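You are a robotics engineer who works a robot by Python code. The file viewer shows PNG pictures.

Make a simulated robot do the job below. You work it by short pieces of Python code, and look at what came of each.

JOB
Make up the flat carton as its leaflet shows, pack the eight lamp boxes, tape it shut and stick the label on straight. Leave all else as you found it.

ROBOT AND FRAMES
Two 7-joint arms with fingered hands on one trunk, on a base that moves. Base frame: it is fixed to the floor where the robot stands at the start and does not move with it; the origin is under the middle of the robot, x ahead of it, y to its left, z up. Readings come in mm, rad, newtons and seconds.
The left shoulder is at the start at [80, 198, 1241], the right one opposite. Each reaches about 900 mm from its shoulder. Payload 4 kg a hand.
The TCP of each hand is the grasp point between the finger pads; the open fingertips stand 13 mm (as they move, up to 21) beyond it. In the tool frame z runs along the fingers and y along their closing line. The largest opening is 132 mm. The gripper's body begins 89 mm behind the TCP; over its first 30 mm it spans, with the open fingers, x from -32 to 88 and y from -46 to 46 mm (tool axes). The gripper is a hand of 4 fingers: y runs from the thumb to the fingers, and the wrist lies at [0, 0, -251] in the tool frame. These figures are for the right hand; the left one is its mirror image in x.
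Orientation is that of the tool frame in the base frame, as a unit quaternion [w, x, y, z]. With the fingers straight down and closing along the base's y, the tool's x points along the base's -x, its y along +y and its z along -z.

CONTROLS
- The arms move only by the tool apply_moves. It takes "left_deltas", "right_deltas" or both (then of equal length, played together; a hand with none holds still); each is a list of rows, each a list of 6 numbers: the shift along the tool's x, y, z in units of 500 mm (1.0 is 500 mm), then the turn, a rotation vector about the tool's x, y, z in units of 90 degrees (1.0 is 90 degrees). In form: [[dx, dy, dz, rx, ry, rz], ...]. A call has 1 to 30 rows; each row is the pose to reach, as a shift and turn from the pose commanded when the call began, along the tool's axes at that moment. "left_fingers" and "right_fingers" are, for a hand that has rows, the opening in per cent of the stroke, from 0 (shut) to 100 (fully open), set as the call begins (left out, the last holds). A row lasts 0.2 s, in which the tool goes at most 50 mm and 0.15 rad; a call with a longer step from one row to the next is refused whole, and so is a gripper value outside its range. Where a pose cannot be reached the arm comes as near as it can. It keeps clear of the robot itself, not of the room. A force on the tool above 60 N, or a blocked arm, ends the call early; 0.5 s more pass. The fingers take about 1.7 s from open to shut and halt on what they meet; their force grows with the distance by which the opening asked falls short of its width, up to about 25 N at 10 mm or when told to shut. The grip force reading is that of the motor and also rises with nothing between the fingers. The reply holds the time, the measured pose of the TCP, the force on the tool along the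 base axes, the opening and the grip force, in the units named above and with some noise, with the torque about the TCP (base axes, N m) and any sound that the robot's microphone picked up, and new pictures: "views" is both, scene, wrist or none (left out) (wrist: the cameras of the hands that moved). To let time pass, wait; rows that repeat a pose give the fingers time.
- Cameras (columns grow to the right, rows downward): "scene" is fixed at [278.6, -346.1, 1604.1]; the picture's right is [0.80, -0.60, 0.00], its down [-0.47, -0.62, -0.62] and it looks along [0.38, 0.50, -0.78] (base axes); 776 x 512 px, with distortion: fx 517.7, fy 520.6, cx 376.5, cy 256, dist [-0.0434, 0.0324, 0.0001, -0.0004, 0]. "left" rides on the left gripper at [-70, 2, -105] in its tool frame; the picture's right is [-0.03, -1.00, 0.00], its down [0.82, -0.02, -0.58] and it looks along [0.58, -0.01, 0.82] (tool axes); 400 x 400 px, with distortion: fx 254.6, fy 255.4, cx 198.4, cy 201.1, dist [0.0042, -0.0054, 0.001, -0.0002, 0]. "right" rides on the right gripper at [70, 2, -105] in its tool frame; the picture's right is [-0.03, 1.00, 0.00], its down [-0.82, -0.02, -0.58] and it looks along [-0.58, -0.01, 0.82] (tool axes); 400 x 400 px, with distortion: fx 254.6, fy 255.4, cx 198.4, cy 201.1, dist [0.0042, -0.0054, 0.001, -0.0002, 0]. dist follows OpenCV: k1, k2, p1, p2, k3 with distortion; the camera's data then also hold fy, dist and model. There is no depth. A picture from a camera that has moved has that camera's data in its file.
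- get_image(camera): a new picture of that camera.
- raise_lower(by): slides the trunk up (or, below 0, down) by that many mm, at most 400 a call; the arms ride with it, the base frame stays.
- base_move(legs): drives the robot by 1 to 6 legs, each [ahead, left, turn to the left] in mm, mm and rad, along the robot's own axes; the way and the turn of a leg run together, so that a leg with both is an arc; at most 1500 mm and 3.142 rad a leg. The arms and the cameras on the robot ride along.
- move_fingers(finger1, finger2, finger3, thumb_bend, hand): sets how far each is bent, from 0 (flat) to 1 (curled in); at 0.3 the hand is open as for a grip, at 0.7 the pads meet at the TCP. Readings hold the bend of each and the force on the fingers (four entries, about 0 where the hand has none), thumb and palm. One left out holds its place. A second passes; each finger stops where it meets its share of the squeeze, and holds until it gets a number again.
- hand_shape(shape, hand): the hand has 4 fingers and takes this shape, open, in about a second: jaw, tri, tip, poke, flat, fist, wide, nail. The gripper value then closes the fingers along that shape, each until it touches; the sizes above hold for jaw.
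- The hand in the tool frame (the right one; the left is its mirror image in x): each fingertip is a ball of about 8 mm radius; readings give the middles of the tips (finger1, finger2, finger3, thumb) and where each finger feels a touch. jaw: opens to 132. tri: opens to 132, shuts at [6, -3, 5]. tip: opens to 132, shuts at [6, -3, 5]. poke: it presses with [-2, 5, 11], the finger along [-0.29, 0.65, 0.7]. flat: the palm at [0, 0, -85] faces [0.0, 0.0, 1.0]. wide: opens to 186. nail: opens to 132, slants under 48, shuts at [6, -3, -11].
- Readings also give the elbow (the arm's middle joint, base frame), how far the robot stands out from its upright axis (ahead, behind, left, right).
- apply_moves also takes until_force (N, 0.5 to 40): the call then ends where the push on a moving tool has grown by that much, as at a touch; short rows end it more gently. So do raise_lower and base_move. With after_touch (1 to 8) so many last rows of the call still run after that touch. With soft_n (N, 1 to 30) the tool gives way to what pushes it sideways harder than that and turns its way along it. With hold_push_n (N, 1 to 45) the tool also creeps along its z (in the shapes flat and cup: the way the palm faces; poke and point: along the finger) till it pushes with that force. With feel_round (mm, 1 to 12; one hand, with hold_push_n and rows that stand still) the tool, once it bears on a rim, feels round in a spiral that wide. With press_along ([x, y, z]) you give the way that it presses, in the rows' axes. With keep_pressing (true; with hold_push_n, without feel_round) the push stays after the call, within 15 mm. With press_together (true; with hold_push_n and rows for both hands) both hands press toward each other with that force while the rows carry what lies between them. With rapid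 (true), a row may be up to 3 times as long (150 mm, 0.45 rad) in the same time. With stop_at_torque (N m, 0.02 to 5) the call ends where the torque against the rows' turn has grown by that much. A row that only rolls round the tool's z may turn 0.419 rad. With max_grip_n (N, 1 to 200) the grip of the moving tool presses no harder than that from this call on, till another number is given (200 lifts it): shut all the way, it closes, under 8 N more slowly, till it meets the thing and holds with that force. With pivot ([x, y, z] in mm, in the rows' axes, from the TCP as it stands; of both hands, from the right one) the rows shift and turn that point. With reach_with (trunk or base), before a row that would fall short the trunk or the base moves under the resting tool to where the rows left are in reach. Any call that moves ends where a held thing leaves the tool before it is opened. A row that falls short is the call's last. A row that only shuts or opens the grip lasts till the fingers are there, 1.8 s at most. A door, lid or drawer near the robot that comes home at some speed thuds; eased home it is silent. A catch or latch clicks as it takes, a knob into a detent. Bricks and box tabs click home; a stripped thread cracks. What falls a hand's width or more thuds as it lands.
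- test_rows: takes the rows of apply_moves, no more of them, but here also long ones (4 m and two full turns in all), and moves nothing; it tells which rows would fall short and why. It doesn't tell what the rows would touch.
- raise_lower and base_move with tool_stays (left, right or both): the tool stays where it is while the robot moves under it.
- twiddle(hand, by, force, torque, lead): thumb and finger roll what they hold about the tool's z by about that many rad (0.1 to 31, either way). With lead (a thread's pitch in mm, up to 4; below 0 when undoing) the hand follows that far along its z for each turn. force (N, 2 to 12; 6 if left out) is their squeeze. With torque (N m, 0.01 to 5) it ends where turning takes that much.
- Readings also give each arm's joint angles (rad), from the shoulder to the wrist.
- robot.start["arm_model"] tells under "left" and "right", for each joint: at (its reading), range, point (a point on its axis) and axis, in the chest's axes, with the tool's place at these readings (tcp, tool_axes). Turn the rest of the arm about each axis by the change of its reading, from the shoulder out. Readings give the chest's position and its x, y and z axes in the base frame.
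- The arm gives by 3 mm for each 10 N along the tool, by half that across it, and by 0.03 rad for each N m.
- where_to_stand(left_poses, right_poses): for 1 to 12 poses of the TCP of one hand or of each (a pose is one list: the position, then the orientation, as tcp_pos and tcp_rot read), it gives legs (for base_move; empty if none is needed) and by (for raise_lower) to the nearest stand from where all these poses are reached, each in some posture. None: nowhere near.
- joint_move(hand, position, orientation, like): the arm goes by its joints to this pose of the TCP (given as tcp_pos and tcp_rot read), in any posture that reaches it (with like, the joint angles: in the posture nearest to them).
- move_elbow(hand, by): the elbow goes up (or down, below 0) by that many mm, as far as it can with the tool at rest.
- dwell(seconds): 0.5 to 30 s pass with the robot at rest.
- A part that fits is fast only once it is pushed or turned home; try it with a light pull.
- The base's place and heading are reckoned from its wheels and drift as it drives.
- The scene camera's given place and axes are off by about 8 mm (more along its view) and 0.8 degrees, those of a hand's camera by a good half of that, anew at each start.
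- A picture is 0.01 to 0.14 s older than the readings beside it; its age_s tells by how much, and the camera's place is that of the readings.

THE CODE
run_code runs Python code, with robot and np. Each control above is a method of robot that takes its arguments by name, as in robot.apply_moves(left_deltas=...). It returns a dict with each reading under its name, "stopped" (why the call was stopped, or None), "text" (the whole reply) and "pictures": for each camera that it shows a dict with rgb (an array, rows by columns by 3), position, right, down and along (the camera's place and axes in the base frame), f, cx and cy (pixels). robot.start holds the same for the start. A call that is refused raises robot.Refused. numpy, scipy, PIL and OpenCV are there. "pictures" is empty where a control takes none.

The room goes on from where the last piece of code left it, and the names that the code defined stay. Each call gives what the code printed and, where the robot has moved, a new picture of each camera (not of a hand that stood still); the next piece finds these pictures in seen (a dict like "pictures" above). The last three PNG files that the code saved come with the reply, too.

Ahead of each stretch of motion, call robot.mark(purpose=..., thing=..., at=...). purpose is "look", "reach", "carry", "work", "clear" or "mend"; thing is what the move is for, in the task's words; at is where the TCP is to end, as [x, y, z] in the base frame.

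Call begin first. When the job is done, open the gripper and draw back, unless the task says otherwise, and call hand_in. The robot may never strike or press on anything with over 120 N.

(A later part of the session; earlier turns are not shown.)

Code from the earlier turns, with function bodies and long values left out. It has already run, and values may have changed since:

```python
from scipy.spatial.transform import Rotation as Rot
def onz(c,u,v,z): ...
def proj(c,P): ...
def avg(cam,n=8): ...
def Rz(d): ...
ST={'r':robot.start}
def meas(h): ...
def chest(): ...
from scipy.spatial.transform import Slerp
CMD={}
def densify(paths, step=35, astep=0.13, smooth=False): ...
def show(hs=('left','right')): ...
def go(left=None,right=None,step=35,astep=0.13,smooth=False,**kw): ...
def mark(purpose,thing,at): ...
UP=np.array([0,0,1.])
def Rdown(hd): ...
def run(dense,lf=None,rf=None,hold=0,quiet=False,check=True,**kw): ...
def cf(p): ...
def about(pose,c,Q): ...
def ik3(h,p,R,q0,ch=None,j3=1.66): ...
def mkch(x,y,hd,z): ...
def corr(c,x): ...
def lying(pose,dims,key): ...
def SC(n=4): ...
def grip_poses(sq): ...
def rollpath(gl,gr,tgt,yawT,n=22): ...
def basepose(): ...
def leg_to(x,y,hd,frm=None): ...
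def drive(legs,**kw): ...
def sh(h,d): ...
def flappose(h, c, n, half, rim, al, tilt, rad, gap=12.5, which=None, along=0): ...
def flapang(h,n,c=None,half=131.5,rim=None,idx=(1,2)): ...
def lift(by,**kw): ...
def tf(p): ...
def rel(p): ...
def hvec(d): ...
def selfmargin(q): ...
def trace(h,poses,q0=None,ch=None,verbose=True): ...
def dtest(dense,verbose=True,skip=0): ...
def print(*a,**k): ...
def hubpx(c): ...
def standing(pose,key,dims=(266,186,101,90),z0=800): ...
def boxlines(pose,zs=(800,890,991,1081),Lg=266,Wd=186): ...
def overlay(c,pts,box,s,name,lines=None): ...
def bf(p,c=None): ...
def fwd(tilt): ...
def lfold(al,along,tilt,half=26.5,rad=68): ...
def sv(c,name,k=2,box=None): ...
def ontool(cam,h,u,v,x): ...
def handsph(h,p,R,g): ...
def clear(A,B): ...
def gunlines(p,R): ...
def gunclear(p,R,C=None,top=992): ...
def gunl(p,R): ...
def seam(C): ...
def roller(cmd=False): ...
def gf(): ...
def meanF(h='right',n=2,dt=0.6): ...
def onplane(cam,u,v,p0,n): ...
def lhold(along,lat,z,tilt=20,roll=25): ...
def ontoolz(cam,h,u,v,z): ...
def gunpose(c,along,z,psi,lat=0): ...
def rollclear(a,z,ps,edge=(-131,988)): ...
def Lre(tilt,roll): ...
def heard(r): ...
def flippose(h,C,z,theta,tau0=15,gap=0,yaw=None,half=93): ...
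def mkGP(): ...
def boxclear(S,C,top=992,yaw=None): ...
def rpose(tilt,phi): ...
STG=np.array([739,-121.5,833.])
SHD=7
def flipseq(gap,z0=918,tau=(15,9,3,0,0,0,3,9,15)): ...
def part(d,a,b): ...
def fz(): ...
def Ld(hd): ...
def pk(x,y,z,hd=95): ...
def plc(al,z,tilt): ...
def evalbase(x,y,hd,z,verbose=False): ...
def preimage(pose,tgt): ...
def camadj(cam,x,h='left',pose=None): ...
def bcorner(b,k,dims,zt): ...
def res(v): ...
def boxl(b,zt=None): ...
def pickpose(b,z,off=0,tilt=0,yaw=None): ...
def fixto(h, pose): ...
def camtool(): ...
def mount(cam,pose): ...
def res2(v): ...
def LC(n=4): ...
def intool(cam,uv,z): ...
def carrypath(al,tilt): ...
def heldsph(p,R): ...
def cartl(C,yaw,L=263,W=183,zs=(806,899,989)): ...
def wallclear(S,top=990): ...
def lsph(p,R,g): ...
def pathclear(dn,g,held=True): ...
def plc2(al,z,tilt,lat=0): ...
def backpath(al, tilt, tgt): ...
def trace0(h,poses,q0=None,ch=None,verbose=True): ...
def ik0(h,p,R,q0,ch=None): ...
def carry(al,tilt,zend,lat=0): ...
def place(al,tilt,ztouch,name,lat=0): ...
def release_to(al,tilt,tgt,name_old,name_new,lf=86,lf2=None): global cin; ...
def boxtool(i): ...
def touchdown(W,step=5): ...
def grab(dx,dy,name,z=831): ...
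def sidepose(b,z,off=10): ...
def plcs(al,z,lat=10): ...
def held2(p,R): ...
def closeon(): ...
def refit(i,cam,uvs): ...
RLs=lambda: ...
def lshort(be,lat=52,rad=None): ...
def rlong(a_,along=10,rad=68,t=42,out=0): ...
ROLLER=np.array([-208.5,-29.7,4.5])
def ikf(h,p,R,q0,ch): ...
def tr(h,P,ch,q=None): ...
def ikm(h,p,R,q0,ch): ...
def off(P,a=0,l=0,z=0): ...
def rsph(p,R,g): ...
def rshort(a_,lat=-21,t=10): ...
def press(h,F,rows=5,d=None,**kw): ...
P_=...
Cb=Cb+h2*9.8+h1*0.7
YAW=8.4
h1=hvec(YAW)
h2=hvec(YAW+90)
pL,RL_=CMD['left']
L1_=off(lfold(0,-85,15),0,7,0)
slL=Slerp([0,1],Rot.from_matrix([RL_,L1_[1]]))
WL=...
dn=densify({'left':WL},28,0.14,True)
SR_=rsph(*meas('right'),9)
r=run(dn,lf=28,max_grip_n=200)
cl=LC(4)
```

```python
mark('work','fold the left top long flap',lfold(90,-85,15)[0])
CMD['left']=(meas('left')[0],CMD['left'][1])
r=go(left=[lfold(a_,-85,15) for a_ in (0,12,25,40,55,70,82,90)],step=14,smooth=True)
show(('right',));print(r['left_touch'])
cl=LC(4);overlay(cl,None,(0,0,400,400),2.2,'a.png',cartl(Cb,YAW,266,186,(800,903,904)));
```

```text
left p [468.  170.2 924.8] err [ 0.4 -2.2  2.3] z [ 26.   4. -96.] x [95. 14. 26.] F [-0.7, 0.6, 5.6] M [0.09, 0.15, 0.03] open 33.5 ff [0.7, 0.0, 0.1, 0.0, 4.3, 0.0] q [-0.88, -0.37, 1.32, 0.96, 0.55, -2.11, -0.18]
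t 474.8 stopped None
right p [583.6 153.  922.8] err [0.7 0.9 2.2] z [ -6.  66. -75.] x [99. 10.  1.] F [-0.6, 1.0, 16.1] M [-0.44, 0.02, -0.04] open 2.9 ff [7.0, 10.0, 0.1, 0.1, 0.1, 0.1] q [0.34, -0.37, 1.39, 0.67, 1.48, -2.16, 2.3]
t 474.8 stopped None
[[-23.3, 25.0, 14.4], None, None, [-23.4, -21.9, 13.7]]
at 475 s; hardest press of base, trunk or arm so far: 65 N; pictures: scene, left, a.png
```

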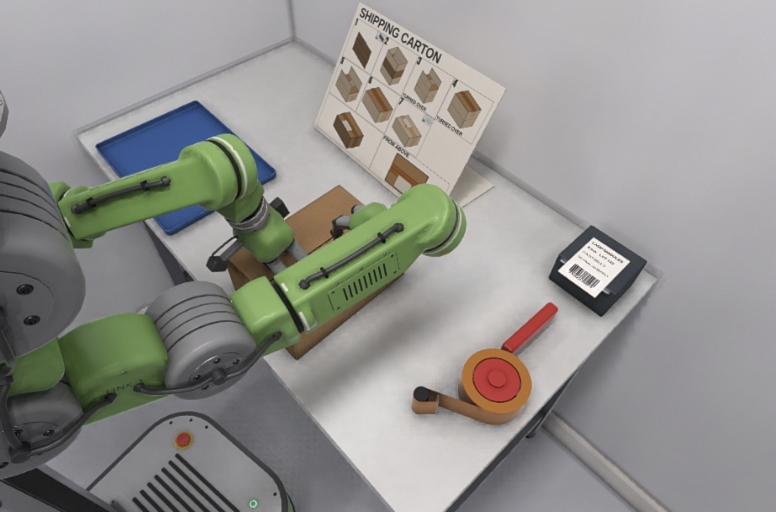

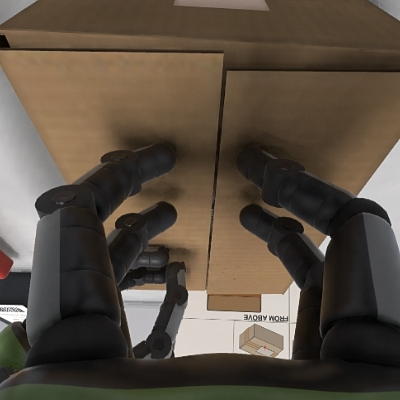

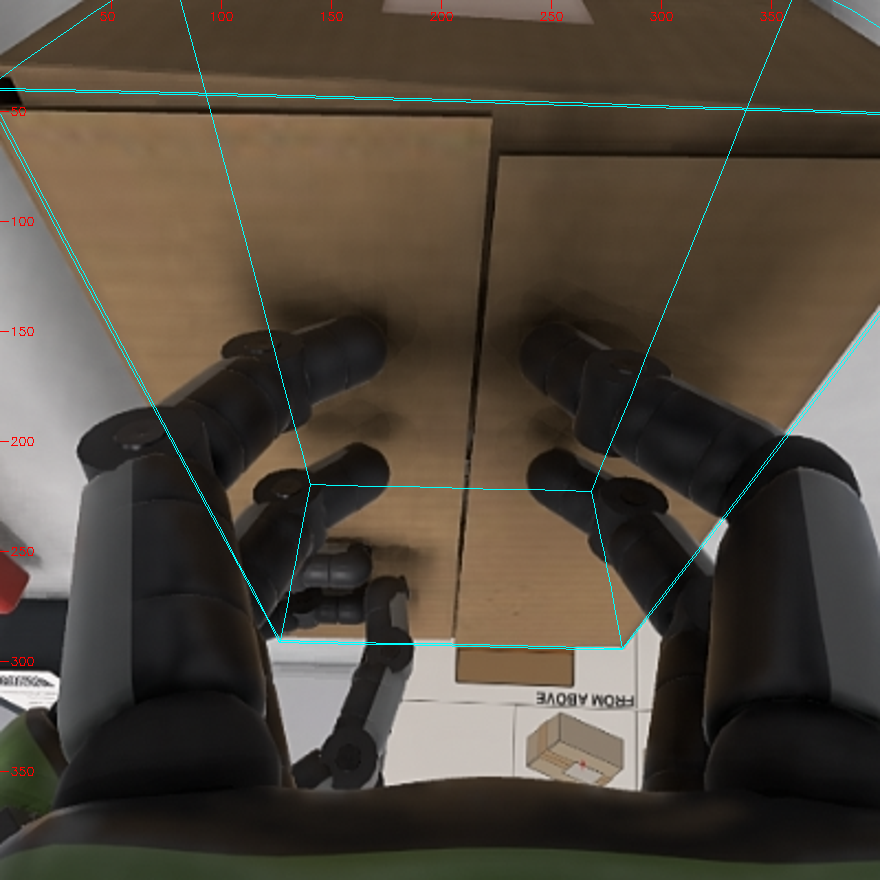

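```python
mark('work','hold both top long flaps shut',meas('left')[0])
r=press('left',22,6,keep_pressing=True);print(r['left_touch'],r['left_fingertips'])
for t_ in r['left_touch']:
    if t_: print(np.round(bf(meas('left')[0]+meas('left')[1]@np.array(t_),Cb),1))
cl=LC(6);overlay(cl,None,(0,0,400,400),2.5,'a.png');cr=avg('right',4);overlay(cr,None,(0,0,400,400),2.5,'b.png');
```

```text
left p [468.7 166.8 922.2] err [0. 0. 0.] z [ 26.   3. -97.] x [96. 14. 26.] F [-0.5, -1.7, 21.4] M [0.07, 0.45, 0.05] open 35.7 ff [9.0, 0.1, 0.0, 0.0, 13.0, 0.0] q [-0.88, -0.36, 1.31, 0.96, 0.56, -2.1, -0.18]
right p [583.5 152.8 922.6] err [0.6 0.7 2. ] z [ -6.  66. -75.] x [99. 11.  1.] F [2.9, -0.3, 17.4] M [-0.41, 0.05, 0.11] open 2.2 ff [4.5, 12.2, 0.0, 0.0, 0.0, 0.0] q [0.34, -0.36, 1.39, 0.67, 1.48, -2.16, 2.3]
t 476.5 stopped None
[[-22.4, 21.8, 13.3], None, None, [-22.9, -25.5, 12.9]] [[-18.4, 23.0, 3.1], [17.9, 26.0, 5.2], [17.7, -25.3, 5.3], [-16.9, -23.6, 4.2]]
[-86.8 -30.7 903.7]
[-87.4  16.6 903.6]
at 476 s; hardest press of base, trunk or arm so far: 65 N; pictures: scene, left, a.png, b.png
```

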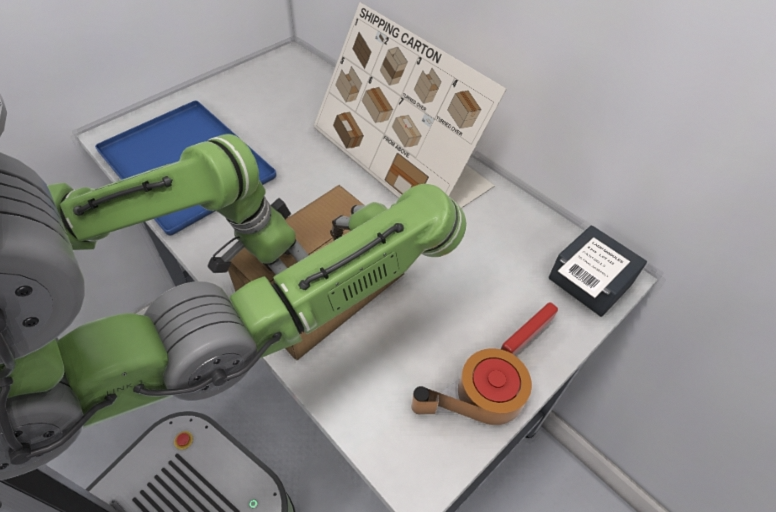

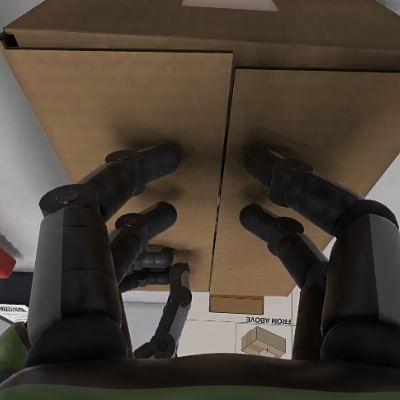

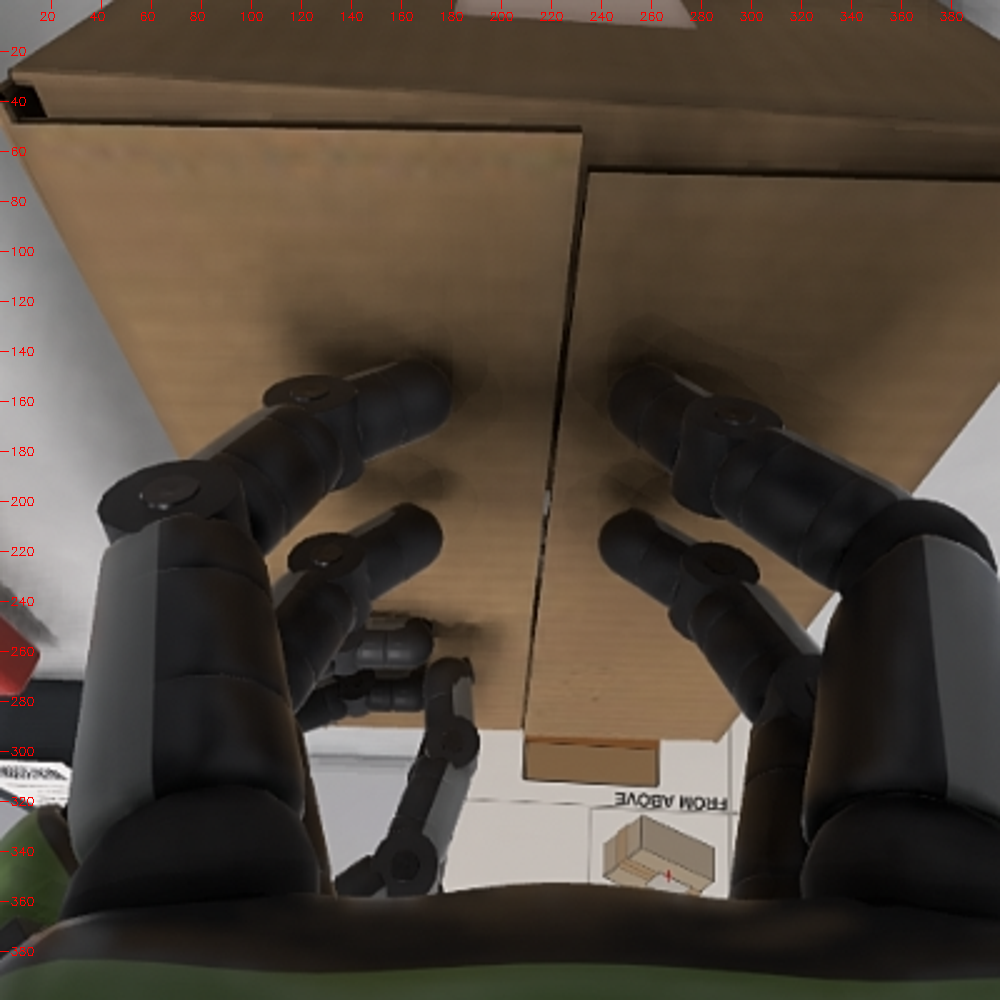

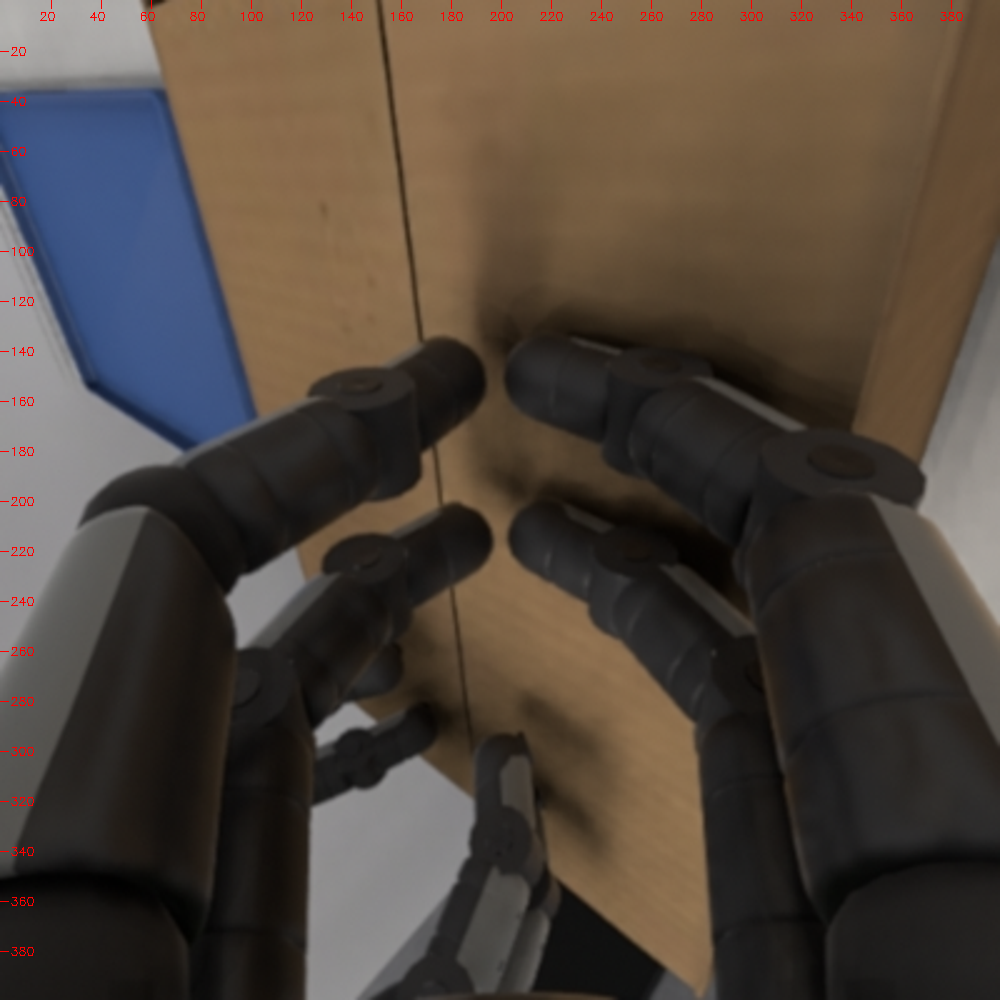

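```python
for k,(uv,z) in dict(s1=((234,68),903.7),s2=((222,170),903.7),s3=((209,290),903.7),rn=((232,52.5),903.7),rn2=((10,49),903.7),ln=((235,68.5),903.7),ln2=((398,72),903.7),w0=((5,28),899),w1=((232,41),899),w2=((398,52),899),fr=((200,291.5),903.7),fl=((212,294.5),903.7),fl2=((289,295),903.7),le=((398,156),903),le2=((335,237),903),re=((70,182),903),re2=((1,46),903)).items():
    print(k,np.round(bf(onz(cl,*uv,z),Cb),1))
for uv in [(151,1),(168,135),(188,298),(58,1),(101,165)]: print('R',np.round(bf(onz(cr,*uv,903.7),Cb),1))
print(ST['r']['chest position'])
cs=SC(4)
for nm,uv,z in [('roll',(495.5,379),856),('handle end',(553,307),845),('roller',(421.5,393.5),856)]: print(nm,onz(cs,*uv,z))
print(STG,STG+Rdown(SHD)@ROLLER,STG+Rdown(SHD)@np.array([-100,29.5,0]))
```

```text
s1 [-125.8   -2.   903.7]
s2 [-69.7  -1.7 903.7]
s3 [112.7   0.3 903.7]
rn [-131.5   -3.5  903.7]
rn2 [-130.4  -90.3  903.7]
ln [-125.6   -1.5  903.7]
ln2 [-126.4   64.3  903.7]
w0 [-136.1  -91.5  899. ]
w1 [-134.    -3.5  899. ]
w2 [-132.1   63.   899. ]
fr [118.1  -9.7 903.7]
fl [126.2   4.5 903.7]
fl2 [120.1  92.3 903.7]
le [-83.3  91.3 903. ]
le2 [ -2.5  92.3 903. ]
re [-55.1 -94.5 903. ]
re2 [-131.1  -93.8  903. ]
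R [121.6   1.8 903.7]
R [ 58.8   0.6 903.7]
R [-92.9  -1.2 903.7]
R [130.3  94.6 903.7]
R [ 12.2  98.6 903.7]
[52.9, 158.6, 1323.5]
roll [ 635.5 -179.8  856. ]
handle end [ 817.9 -141.6  845. ]
roller [ 527.8 -128.7  856. ]
[ 739.  -121.5  833. ] [ 528.4 -117.4  828.5] [ 643.3 -163.   833. ]
at 476 s; hardest press of base, trunk or arm so far: 65 N; pictures: none, as the robot has not moved
```

```python
Cb=Cb-h1*1.0-h2*0.5;YAW=9.0;h1=hvec(YAW);h2=hvec(YAW+90);c=Cb.copy();TOP=903.7
pR,RR_=meas('right')[0],CMD['right'][1];CMD['right']=(pR,RR_)
G_=(np.array([735,-127,885.]),Rdown(6.5));slR=Slerp([0,1],Rot.from_matrix([RR_,G_[1]]))
WR=[(pR+UP*28-h2*6,RR_),(pR+UP*45-h2*80+h1*25,slR(0.3).as_matrix()),(G_[0]+np.array([-25,50,45]),slR(0.85).as_matrix()),G_]
mark('reach','tape gun',G_[0]-UP*52)
r=go(right=WR,smooth=True,step=35,rf=45);show(('left',))
cr=avg('right',6)
def gunl(p,hd):
    R=Rdown(hd);T=np.linspace(0,2*np.pi,25)
    return [p+np.array([[-100+55*np.cos(t),29.5+55*np.sin(t),-24] for t in T])@R.T,p+np.array([[-208.5+12*np.cos(t),-29.7+12*np.sin(t),-22] for t in T])@R.T,p+np.array([[x,0,-13] for x in np.linspace(-45,85,6)])@R.T]
overlay(cr,[STG+UP*13],(0,0,400,400),2.5,'b.png',gunl(STG,SHD));
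```

```text
right p [ 732.9 -126.8  874.7] err [ -2.1   0.2 -10.3] z [  -0.    0. -100.] x [99. 11. -0.] F [0.4, -0.3, 0.5] M [0.03, 0.01, -0.01] open 59.5 ff [0.0, 0.0, 0.0, 0.0, 0.0, 0.0] q [0.54, 0.49, 0.68, 0.46, 0.67, -2.0, 1.9]
t 479.9 stopped None
left p [469.2 168.4 924.1] err [0.5 1.6 1.9] z [ 25.   3. -97.] x [96. 15. 26.] F [-3.0, 0.8, 23.3] M [-0.13, 0.46, 0.12] open 36.8 ff [12.2, 0.0, 0.0, 0.0, 9.5, 0.0] q [-0.87, -0.36, 1.32, 0.96, 0.56, -2.11, -0.17]
t 479.9 stopped None
at 480 s; hardest press of base, trunk or arm so far: 65 N; pictures: scene, right, b.png
```

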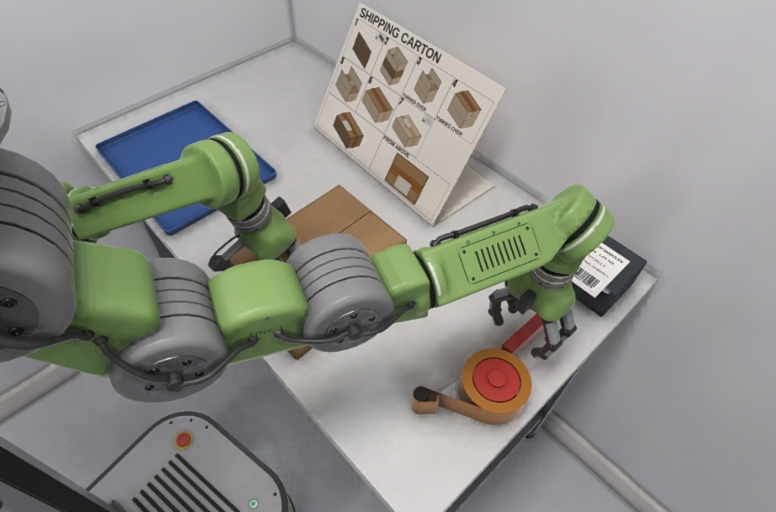

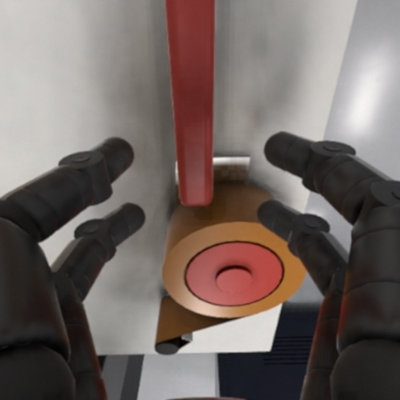

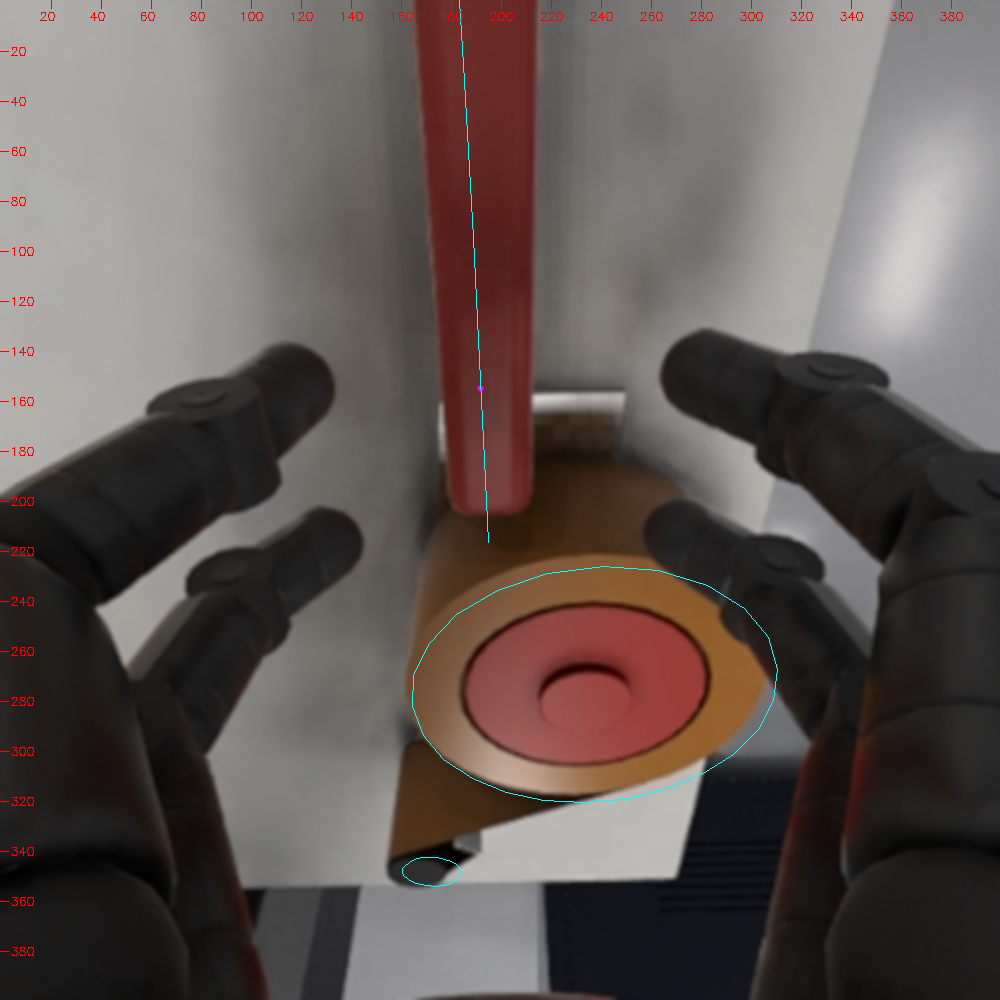

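```python
p,R=meas('right')
print('tips px',np.round(proj(cr,p+np.array(ST['r']['right_fingertips'])@R.T),1))
for nm,uv,z in [('h0l',(166,1),844),('h0r',(214.5,1),844),('h1l',(173,100),844),('h1r',(213.5,100),844),('h2l',(180,200),844),('h2r',(212.5,200),844),('hend',(196,205),846),('rollN',(236,221.5),857),('rollF',(228,318),857),('rollL',(163,276),857),('rollR',(305,268),857),('roller',(166.5,347.5),855),('rollerL',(155,347),855),('rollerR',(178,348),855)]:
    P=onz(cr,*uv,z);print(nm,np.round(P,1),np.round(R.T@(P-p),1))
```

```text
tips px [[280.1 152.3]
 [270.2 213.4]
 [132.7 217.4]
 [122.3 155.6]]
h0l [ 807.8 -105.3  844. ] [ 76.8 -12.9  30.6]
h0r [ 809.6 -125.8  844. ] [76.4  7.7 30.5]
h1l [ 767.8 -109.5  844. ] [ 36.7 -13.1  30.7]
h1r [ 769.7 -130.3  844. ] [36.2  7.7 30.6]
h2l [ 705.4 -116.1  844. ] [-26.  -13.6  30.8]
h2r [ 707.4 -137.4  844. ] [-26.5   7.8  30.7]
hend [ 703.8 -126.8  846. ] [-28.9  -3.1  28.8]
rollN [ 701.3 -152.5  857. ] [-34.2  22.1  17.7]
rollF [ 592.3 -164.5  857. ] [-143.9   21.8   17.9]
rollL [ 643.9 -107.1  857. ] [-86.2 -29.5  18. ]
rollR [ 662.6 -210.2  857. ] [-79.1  75.1  17.5]
roller [ 529.6 -111.4  855. ] [-200.3  -37.9   20.2]
rollerL [529.5 -99.8 855. ] [-199.   -49.5   20.3]
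rollerR [ 529.7 -123.1  855. ] [-201.5  -26.3   20.2]
at 480 s; hardest press of base, trunk or arm so far: 65 N; pictures: none, as the robot has not moved
```

```python
p=meas('right')[0];R=CMD['right'][1];CMD['right']=(p,R)
q=p+R@np.array([8,-2.9,0]);q[2]=833;STG=q.copy();SHD=6.5
mark('reach','tape gun',q)
r=go(right=[(q+UP*18,R),(q,R)],step=14)
if r['ok'] and max(r['right_finger forces'])<2:
    r=run({'right':[CMD['right']]},rf=0,max_grip_n=200,hold=1,check=False);print(r['right_fingertips'],r['right_touch'])
cr=avg('right',6);overlay(cr,None,(100,200,300,400),5,'b.png',gunl(meas('right')[0],6.5));
```

```text
right p [ 741.7 -123.6  834.5] err [ 1.2 -0.6  1.5] z [  -0.    0. -100.] x [99. 11. -0.] F [-0.7, 0.7, -0.4] M [0.01, 0.02, -0.01] open 59.5 ff [0.1, 0.1, 0.0, 0.1, 0.0, 0.0] q [0.53, 0.6, 0.5, 0.41, 0.58, -1.83, 1.82]
t 481.3 stopped None
right p [ 742.  -122.3  834.1] err [1.5 0.7 1.1] z [   0.    0. -100.] x [99. 11.  0.] F [0.3, 0.3, -0.7] M [0.03, -0.05, -0.02] open 17.9 ff [22.3, 21.9, 21.4, 0.1, 22.9, 0.0] q [0.53, 0.59, 0.46, 0.48, 0.59, -1.85, 1.83]
t 485.0 stopped None
[[18.5, 17.2, 5.5], [-18.6, 15.6, 4.6], [-18.2, -14.8, 3.8], [18.2, -14.9, 3.7]] [[18.7, 12.0, 3.6], [-18.0, 11.7, 5.0], [-18.0, -10.5, 4.1], [18.5, -9.9, 3.8]]
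at 485 s; hardest press of base, trunk or arm so far: 65 N; pictures: scene, right, b.png
```

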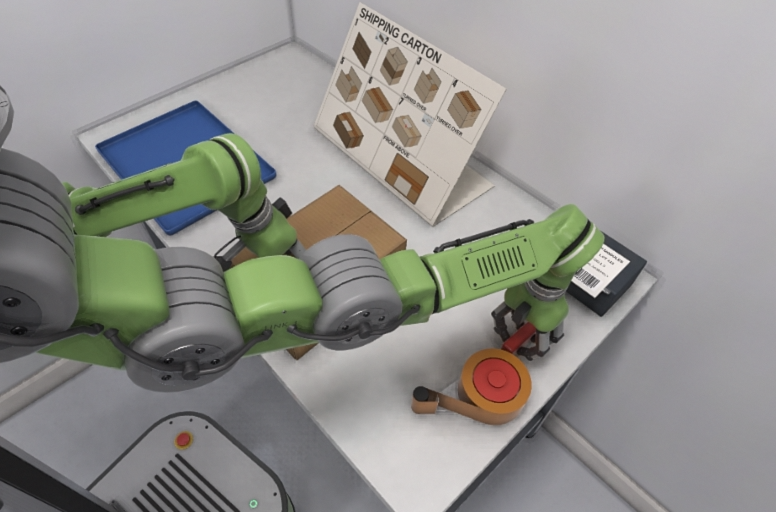

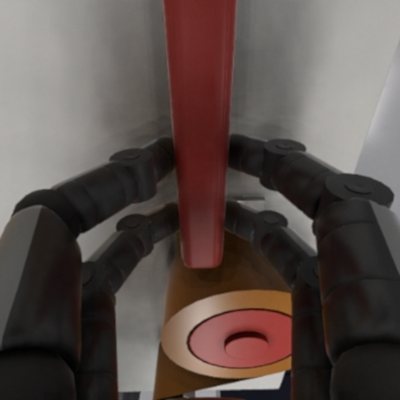

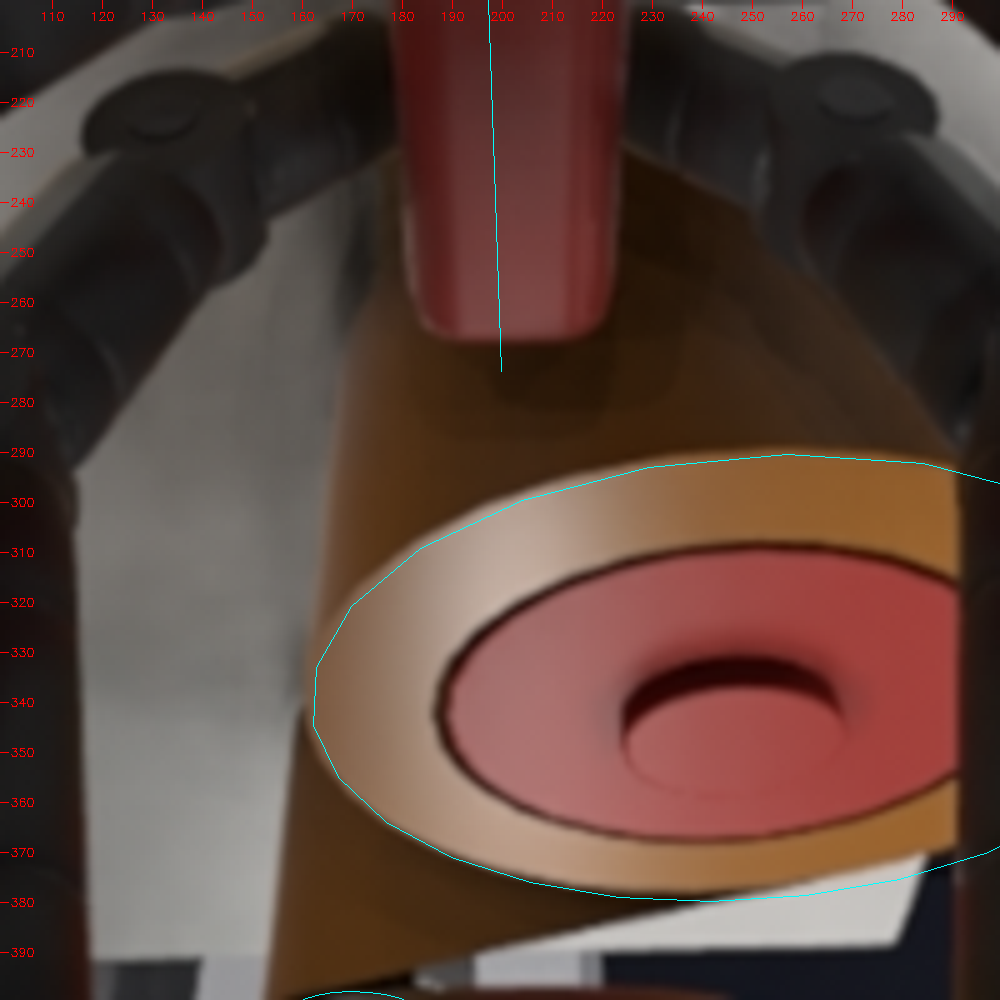

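```python
ROLLER=np.array([-208.5,-31.,4.5]);GROT=0;GP=mkGP()
CMD['right']=(meas('right')[0],CMD['right'][1])
p0,R0g=CMD['right'];E1=gunpose(Cb,156,856,90);sl=Slerp([0,1],Rot.from_matrix([R0g,E1[1]]))
def viaroll(al,lat,z,R): return (Cb+h1*al+h2*lat+UP*z-R@ROLLER,R)
print(roller(True))
WG=[(p0+UP*35,R0g),viaroll(0,-300,880,sl(0.22).as_matrix()),viaroll(105,-245,880,sl(0.6).as_matrix()),viaroll(163,-140,866,sl(0.92).as_matrix()),viaroll(162,-50,858,sl(1).as_matrix()),E1]
dnG=densify({'right':WG},35,0.13,True)
for P_ in dnG['right']: print(np.round(P_[0]),np.round(bf(P_[0]+P_[1]@ROLLER,Cb)),gunclear(*P_,top=904))
print(dtest(dnG));q=tr('right',dnG['right'][::3]+[E1,gunpose(Cb,97,860,100),gunpose(Cb,97,900,100),gunpose(Cb,152,896,90),gunpose(Cb,148,927,88),gunpose(Cb,118,916,85),gunpose(Cb,60,916,85),gunpose(Cb,15,916,85),gunpose(Cb,10,916,62)],chest())
```

```text
[ -49.9 -295.8  829.6]
[ 742. -122.  869.] [ -50. -296.  864.] (192, 37, 999)
[ 748. -116.  891.] [ -45. -305.  874.] (199, 45, 999)
[ 761. -101.  910.] [ -29. -306.  878.] (198, 48, 999)
[774. -82. 926.] [ -10. -302.  879.] (191, 49, 999)
[782. -66. 943.] [   4. -299.  880.] (180, 50, 999)
[788. -51. 961.] [  19. -295.  882.] (168, 52, 999)
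[793. -36. 978.] [  35. -289.  883.] (157, 54, 999)
[798. -21. 995.] [  53. -281.  884.] (146, 55, 999)
[ 802.   -6. 1010.] [  70. -270.  884.] (135, 56, 999)
[ 804.    9. 1024.] [  88. -258.  883.] (126, 56, 999)
[ 805.   23. 1035.] [ 106. -245.  880.] (118, 55, 999)
[ 803.   36. 1044.] [ 121. -230.  877.] (108, 53, 999)
[ 797.   47. 1053.] [ 133. -215.  874.] (92, 53, 999)
[ 789.   58. 1061.] [ 143. -197.  873.] (75, 53, 999)
[ 780.   70. 1067.] [ 152. -175.  871.] (55, 53, 999)
[ 770.   86. 1070.] [ 161. -148.  867.] (34, 52, 999)
[ 757.  109. 1069.] [ 163. -116.  864.] (21, 50, 41)
[ 741.  143. 1067.] [161. -73. 860.] (18, 47, 48)
[ 729.  176. 1066.] [159. -34. 857.] (16, 45, 50)
[ 720.  210. 1065.] [156.   0. 856.] (12, 44, 57)
True
right [ 157. -336.  869.] q [  52   56   57   48   64 -197  190] e 0 m 1.14 elb [ 442.  -59. 1143.] wr [ 742. -122. 1120.]
right [ 195. -301.  926.] q [  57   54   66   54   96 -201  168] e 0 m 1.11 elb [ 438.  -70. 1152.] wr [ 735. -148. 1166.]
right [ 221. -259.  978.] q [  60   57   66   53  129 -203  147] e 0 m 1.12 elb [ 441.  -81. 1161.] wr [ 734. -168. 1184.]
right [ 239. -216. 1024.] q [  62   69   55   47  160 -205  123] e 0 m 1.22 elb [ 455.  -89. 1173.] wr [ 748. -181. 1178.]
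right [ 238. -178. 1053.] q [  62   87   33   36  192 -213   95] e 0 m 1.40 elb [ 475.  -94. 1187.] wr [ 765. -185. 1146.]
right [ 217. -134. 1070.] q [  58  122  -21   33  222 -231   68] e 2 m 1.78 elb [ 499.  -89. 1207.] wr [ 778. -163. 1102.]
right [ 190.  -39. 1066.] q [  43  141  -40    7  227 -228   33] e 0 m 2.00 elb [ 516.  -43. 1240.] wr [ 768.  -72. 1066.]
right [ 187.   -4. 1064.] q [  37  146  -45    3  224 -221   24] e 3 m 2.05 elb [ 518.  -25. 1247.] wr [ 764.  -38. 1062.]
right [ 164.   -4. 1060.] q [  38  144  -45    3  228 -228   44] e 15 m 2.03 elb [ 517.  -26. 1239.] wr [ 757.  -40. 1049.]
right [ 164.   -4. 1100.] q [  37  150  -45    3  234 -236   55] e 25 m 2.09 elb [ 521.  -25. 1259.] wr [ 773.  -38. 1084.]
right [ 183.   -5. 1104.] q [  37  152  -45    3  230 -229   35] e 15 m 2.11 elb [ 522.  -24. 1266.] wr [ 778.  -37. 1095.]
right [ 172.   -4. 1136.] q [  37  156  -45    3  237 -238   43] e 29 m 2.15 elb [ 525.  -23. 1280.] wr [ 787.  -36. 1121.]
right [ 131.   -5. 1126.] q [  37  152  -45    3  247 -255   45] e 51 m 2.11 elb [ 522.  -24. 1266.] wr [ 778.  -37. 1097.]
right [  73.   -4. 1126.] q [  37  148  -45    3  273 -286   68] e 86 m 2.06 elb [ 520.  -23. 1252.] wr [ 768.  -35. 1072.]
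right [  28.   -5. 1126.] q [  35  144  -45    3  271 -286   64] e 117 m 2.03 elb [ 517.  -18. 1241.] wr [ 759.  -27. 1052.]
right [ -61.   -4. 1115.] q [  33  132  -45    3  267 -286   10] e 178 m 1.91 elb [ 505.  -11. 1201.] wr [722. -14. 984.]
at 485 s; hardest press of base, trunk or arm so far: 65 N; pictures: scene
```

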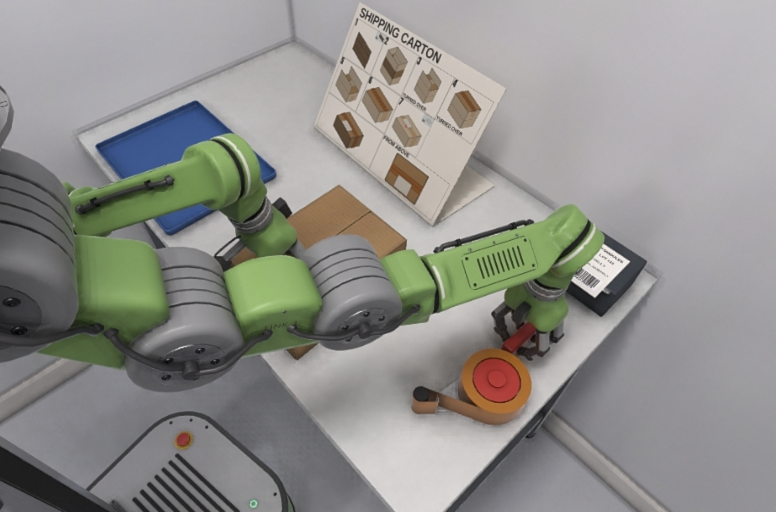

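```python
E1=gunpose(Cb,156,852,84);sl=Slerp([0,1],Rot.from_matrix([R0g,E1[1]]))
WG=[(p0+UP*35,R0g),viaroll(-35,-300,880,sl(0.22).as_matrix()),viaroll(45,-255,878,sl(0.6).as_matrix()),viaroll(133,-180,866,sl(0.92).as_matrix()),viaroll(160,-105,857,sl(1).as_matrix()),viaroll(160,-50,854,sl(1).as_matrix()),E1]
dnG=densify({'right':WG},35,0.13,True)
for P_ in dnG['right'][1::2]: print(np.round(P_[0]),np.round(bf(P_[0]+P_[1]@ROLLER,Cb)),gunclear(*P_,top=904))
print(dtest(dnG));q=tr('right',dnG['right'][::3]+[E1,gunpose(Cb,97,860,100),gunpose(Cb,97,900,100),gunpose(Cb,153,892,84),gunpose(Cb,150,927,84),gunpose(Cb,118,916,84),gunpose(Cb,60,916,84),gunpose(Cb,15,916,84),gunpose(Cb,15,916,72),gunpose(Cb,15,916,62)],chest())
qL=np.array(ST['r']['left_joint angles']);SL_=lsph(*meas('left'),25)
def gsph(P_): return np.vstack([rsph(*P_,16),np.c_[P_[0]+GP@P_[1].T,np.full(len(GP),3)]])
for al,ps in [(118,84),(60,84),(30,84),(15,84),(0,84),(-15,84),(15,72)]: print(al,ps,clear(SL_,gsph(gunpose(Cb,al,916,ps))))
```

```text
[ 742. -117.  891.] [ -50. -305.  874.] (199, 45, 999)
[744. -87. 927.] [ -41. -302.  879.] (192, 49, 999)
[743. -59. 960.] [ -26. -297.  881.] (170, 51, 999)
[741. -33. 994.] [  -4. -286.  883.] (148, 54, 999)
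[ 738.   -8. 1024.] [  22. -270.  882.] (130, 55, 999)
[ 735.   11. 1044.] [  52. -251.  876.] (114, 52, 999)
[ 731.   22. 1061.] [  84. -231.  872.] (101, 51, 999)
[ 726.   33. 1072.] [ 115. -203.  869.] (81, 52, 999)
[ 721.   70. 1071.] [ 146. -147.  862.] (26, 48, 999)
[ 713.  141. 1065.] [160. -67. 855.] (17, 43, 65)
[ 698.  206. 1063.] [156.   0. 852.] (12, 40, 69)
True
right [ 157. -336.  868.] q [  52   56   57   48   64 -197  189] e 0 m 1.15 elb [ 442.  -59. 1143.] wr [ 742. -122. 1119.]
right [ 164. -301.  927.] q [  58   35   81   64  100 -210  173] e 0 m 0.91 elb [ 409.  -66. 1133.] wr [ 703. -147. 1167.]
right [ 170. -261.  977.] q [  64   27   91   69  134 -216  157] e 0 m 0.79 elb [ 393.  -74. 1131.] wr [ 679. -170. 1187.]
right [ 171. -223. 1024.] q [  68   27   92   67  168 -221  139] e 0 m 0.77 elb [ 391.  -82. 1133.] wr [ 674. -190. 1185.]
right [ 170. -197. 1053.] q [  70   38   80   57  201 -229  117] e 0 m 0.87 elb [ 405.  -93. 1137.] wr [ 689. -208. 1157.]
right [ 166. -179. 1072.] q [  69   61   57   39  234 -248   97] e 0 m 1.10 elb [ 438. -103. 1155.] wr [ 721. -214. 1117.]
right [ 169. -105. 1067.] q [  55   85   22   29  251 -255   70] e 0 m 1.43 elb [ 474.  -73. 1165.] wr [ 757. -141. 1067.]
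right [ 165.   -4. 1063.] q [  38   54   42   56  237 -225   65] e 0 m 1.13 elb [ 435.  -22. 1113.] wr [ 737.  -42. 1063.]
right [ 165.   -4. 1063.] q [  38   54   42   56  237 -225   65] e 0 m 1.13 elb [ 435.  -22. 1113.] wr [ 737.  -42. 1063.]
right [ 164.   -4. 1060.] q [  38   53   46   52  236 -225   91] e 0 m 1.11 elb [ 435.  -22. 1116.] wr [ 736.  -42. 1060.]
right [ 164.   -4. 1100.] q [  38   48   57   58  239 -225  103] e 0 m 1.06 elb [ 430.  -22. 1121.] wr [ 736.  -42. 1100.]
right [ 162.   -5. 1103.] q [  38   47   54   63  240 -225   78] e 0 m 1.06 elb [ 428.  -22. 1116.] wr [ 734.  -43. 1103.]
right [ 159.   -4. 1138.] q [  38   44   62   69  242 -225   88] e 0 m 1.02 elb [ 425.  -22. 1121.] wr [ 731.  -43. 1138.]
right [ 127.   -4. 1127.] q [  40   28   70   81  244 -227   93] e 0 m 0.86 elb [ 395.  -23. 1098.] wr [ 700.  -48. 1127.]
right [  69.   -4. 1127.] q [  43    2   83  103  250 -231  105] e 0 m 0.60 elb [ 342.  -23. 1071.] wr [ 643.  -57. 1127.]
right [  24.   -4. 1127.] q [  46  -16   90  118  255 -235  113] e 0 m 0.42 elb [ 302.  -22. 1058.] wr [ 598.  -64. 1127.]
right [ -20.   -4. 1124.] q [  49  -31   91  135  261 -241  100] e 0 m 0.27 elb [ 262.  -18. 1046.] wr [ 555.  -71. 1124.]
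right [ -56.   -5. 1115.] q [  53  -43   90  147  267 -247   87] e 0 m 0.15 elb [ 229.  -14. 1038.] wr [ 520.  -77. 1115.]
118 84 (np.float64(122.9), (np.int64(69), np.int64(54)))
60 84 (np.float64(69.8), (np.int64(69), np.int64(54)))
30 84 (np.float64(44.4), (np.int64(69), np.int64(53)))
15 84 (np.float64(32.0), (np.int64(69), np.int64(52)))
0 84 (np.float64(19.4), (np.int64(70), np.int64(51)))
-15 84 (np.float64(6.2), (np.int64(70), np.int64(49)))
15 72 (np.float64(-1.7), (np.int64(69), np.int64(49)))
at 485 s; hardest press of base, trunk or arm so far: 65 N; pictures: scene
```

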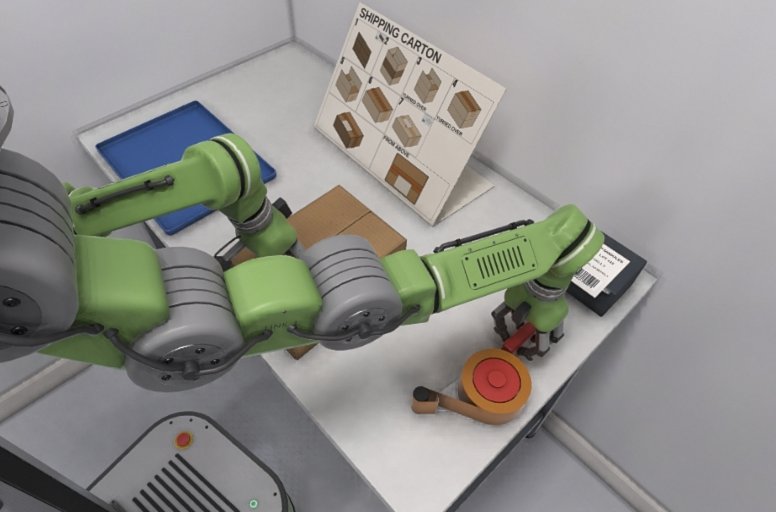

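```python
mark('carry','tape gun to the far wall',E1[0])
r=run(dnG);show(('left',));print(roller(),gf(),r['right_fingertips'])
cr=avg('right',5);p,R=meas('right')
def gunl2(p,R):
    T=np.linspace(0,2*np.pi,25);g=np.radians(GROT);Q=Rz(GROT)
    return [p+np.array([[-99+55*np.cos(t),29+55*np.sin(t),-23] for t in T])@Q.T@R.T,p+np.array([[-208.5+12*np.cos(t),-31+12*np.sin(t),-21] for t in T])@Q.T@R.T,p+np.array([[x,0.8,-12] for x in np.linspace(-37,85,6)])@Q.T@R.T]
overlay(cr,None,(0,0,400,400),2.2,'b.png',gunl2(p,R)+cartl(Cb,YAW,266,186,(800,903,904)));
cs=SC(4);overlay(cs,None,(280,80,520,320),4,'a.png',gunl2(p,R)+cartl(Cb,YAW,266,186,(800,903,904)));
```

```text
right p [ 697.   205.1 1063.2] err [-1.1 -1.1  0.6] z [-15.  99.  -0.] x [-10.  -1.  99.] F [-0.1, 0.1, -3.1] M [-0.06, 0.13, 0.03] open 17.1 ff [22.9, 23.6, 24.3, 0.0, 22.5, 0.0] q [0.39, 0.5, 0.58, 0.4, 2.36, -2.26, 0.61]
t 490.0 stopped None
left p [470.1 168.8 924.1] err [1.4 2.  1.9] z [ 25.   3. -97.] x [96. 14. 26.] F [-3.3, -0.3, 21.5] M [-0.09, 0.45, 0.01] open 35.9 ff [11.4, 0.1, 0.0, 0.0, 10.1, 0.1] q [-0.87, -0.37, 1.32, 0.96, 0.56, -2.11, -0.18]
t 490.0 stopped None
[154.4  -1.5 852.6] {'along': np.float64(-0.1), 'lat': np.float64(0.1), 'up': np.float64(1.2), 'M2': np.float64(0.14)} [[18.5, 17.2, 5.5], [-17.9, 16.1, 3.9], [-18.2, -14.8, 3.8], [18.1, -14.0, 4.9]]
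at 490 s; hardest press of base, trunk or arm so far: 65 N; pictures: scene, right, b.png, a.png
```

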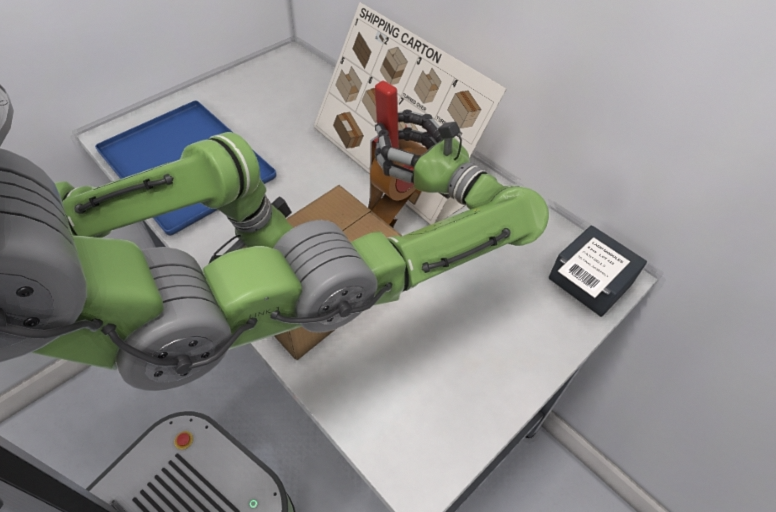

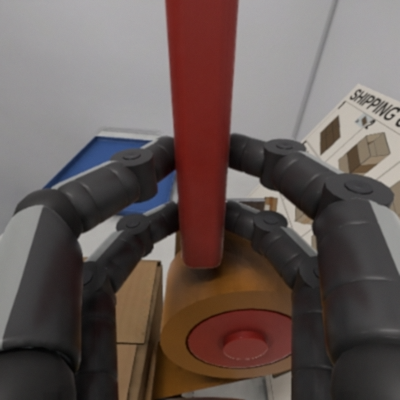

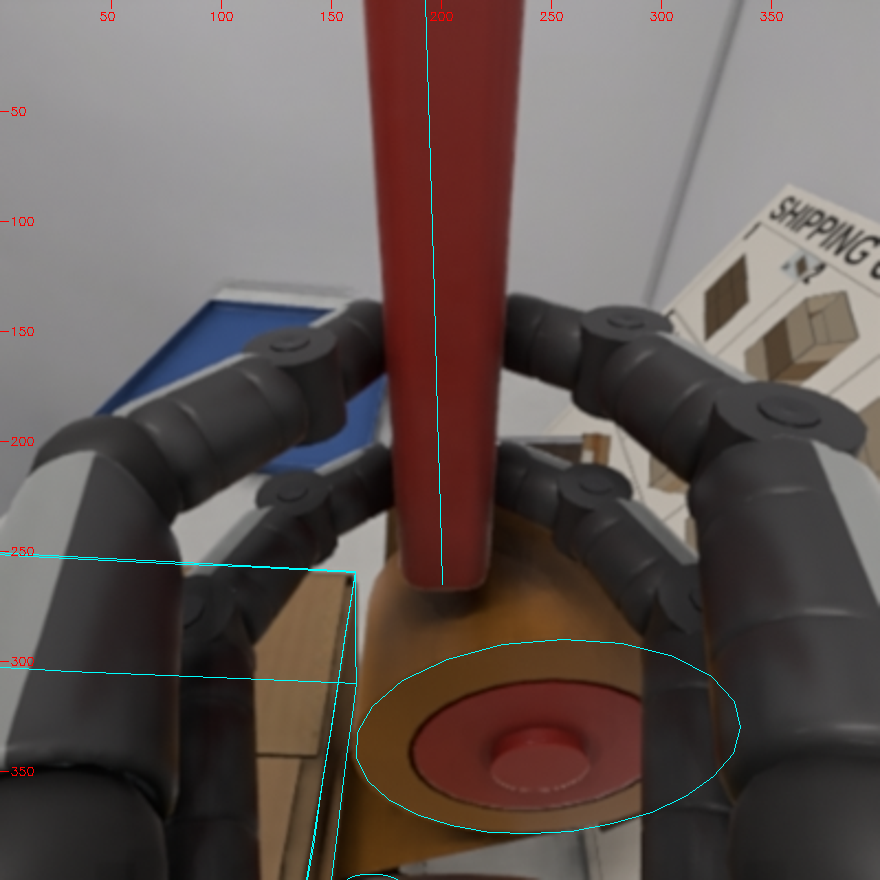

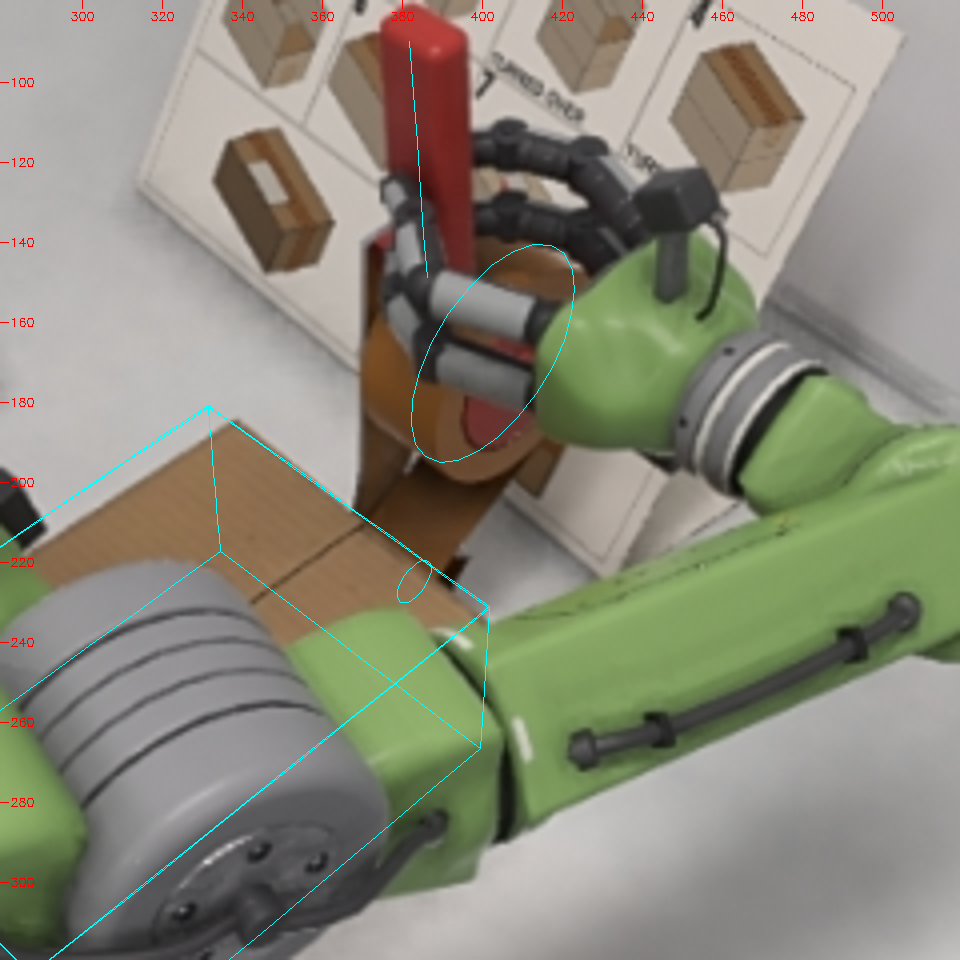

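```python
cl=LC(4);overlay(cl,None,(120,220,320,400),5,'a.png',[np.array([Cb+h1*a_+UP*TOP for a_ in np.linspace(-60,133,8)]),np.array([Cb+h1*150+UP*z for z in np.linspace(904,1000,8)])])
def wallpose(al,z): 
    ps=np.interp(al,[97,156],[100,84]);return gunpose(Cb,al,z+np.interp(al,[97,145],[7,0]),ps,0.5)
def st(r): 
    print('roller',np.round(roller(),1),{k:float(v) for k,v in gf().items()},heard(r),'ff',r['right_finger forces'],'L',r['left_contact_force'])
mark('work','tape onto the far wall',wallpose(100,853)[0])
r=go(right=[wallpose(145,853),wallpose(112,853)],step=8,astep=0.03,hold=2,quiet=True);st(r)
cr=avg('right',3);p,R=meas('right');overlay(cr,None,(0,0,400,400),2.2,'b.png',gunl2(p,R)+cartl(Cb,YAW,266,186,(800,903,904)));
```

```text
>> heard: rip
roller [119.6  -0.8 857.6] {'along': 4.6, 'lat': 0.2, 'up': 1.0, 'M2': -0.87} ['heard: rip'] ff [20.0, 30.5, 18.4, 0.1, 27.4, 0.0] L [-2.1, -0.4, 22.6]
at 492 s; hardest press of base, trunk or arm so far: 65 N; pictures: scene, right, a.png, b.png
```

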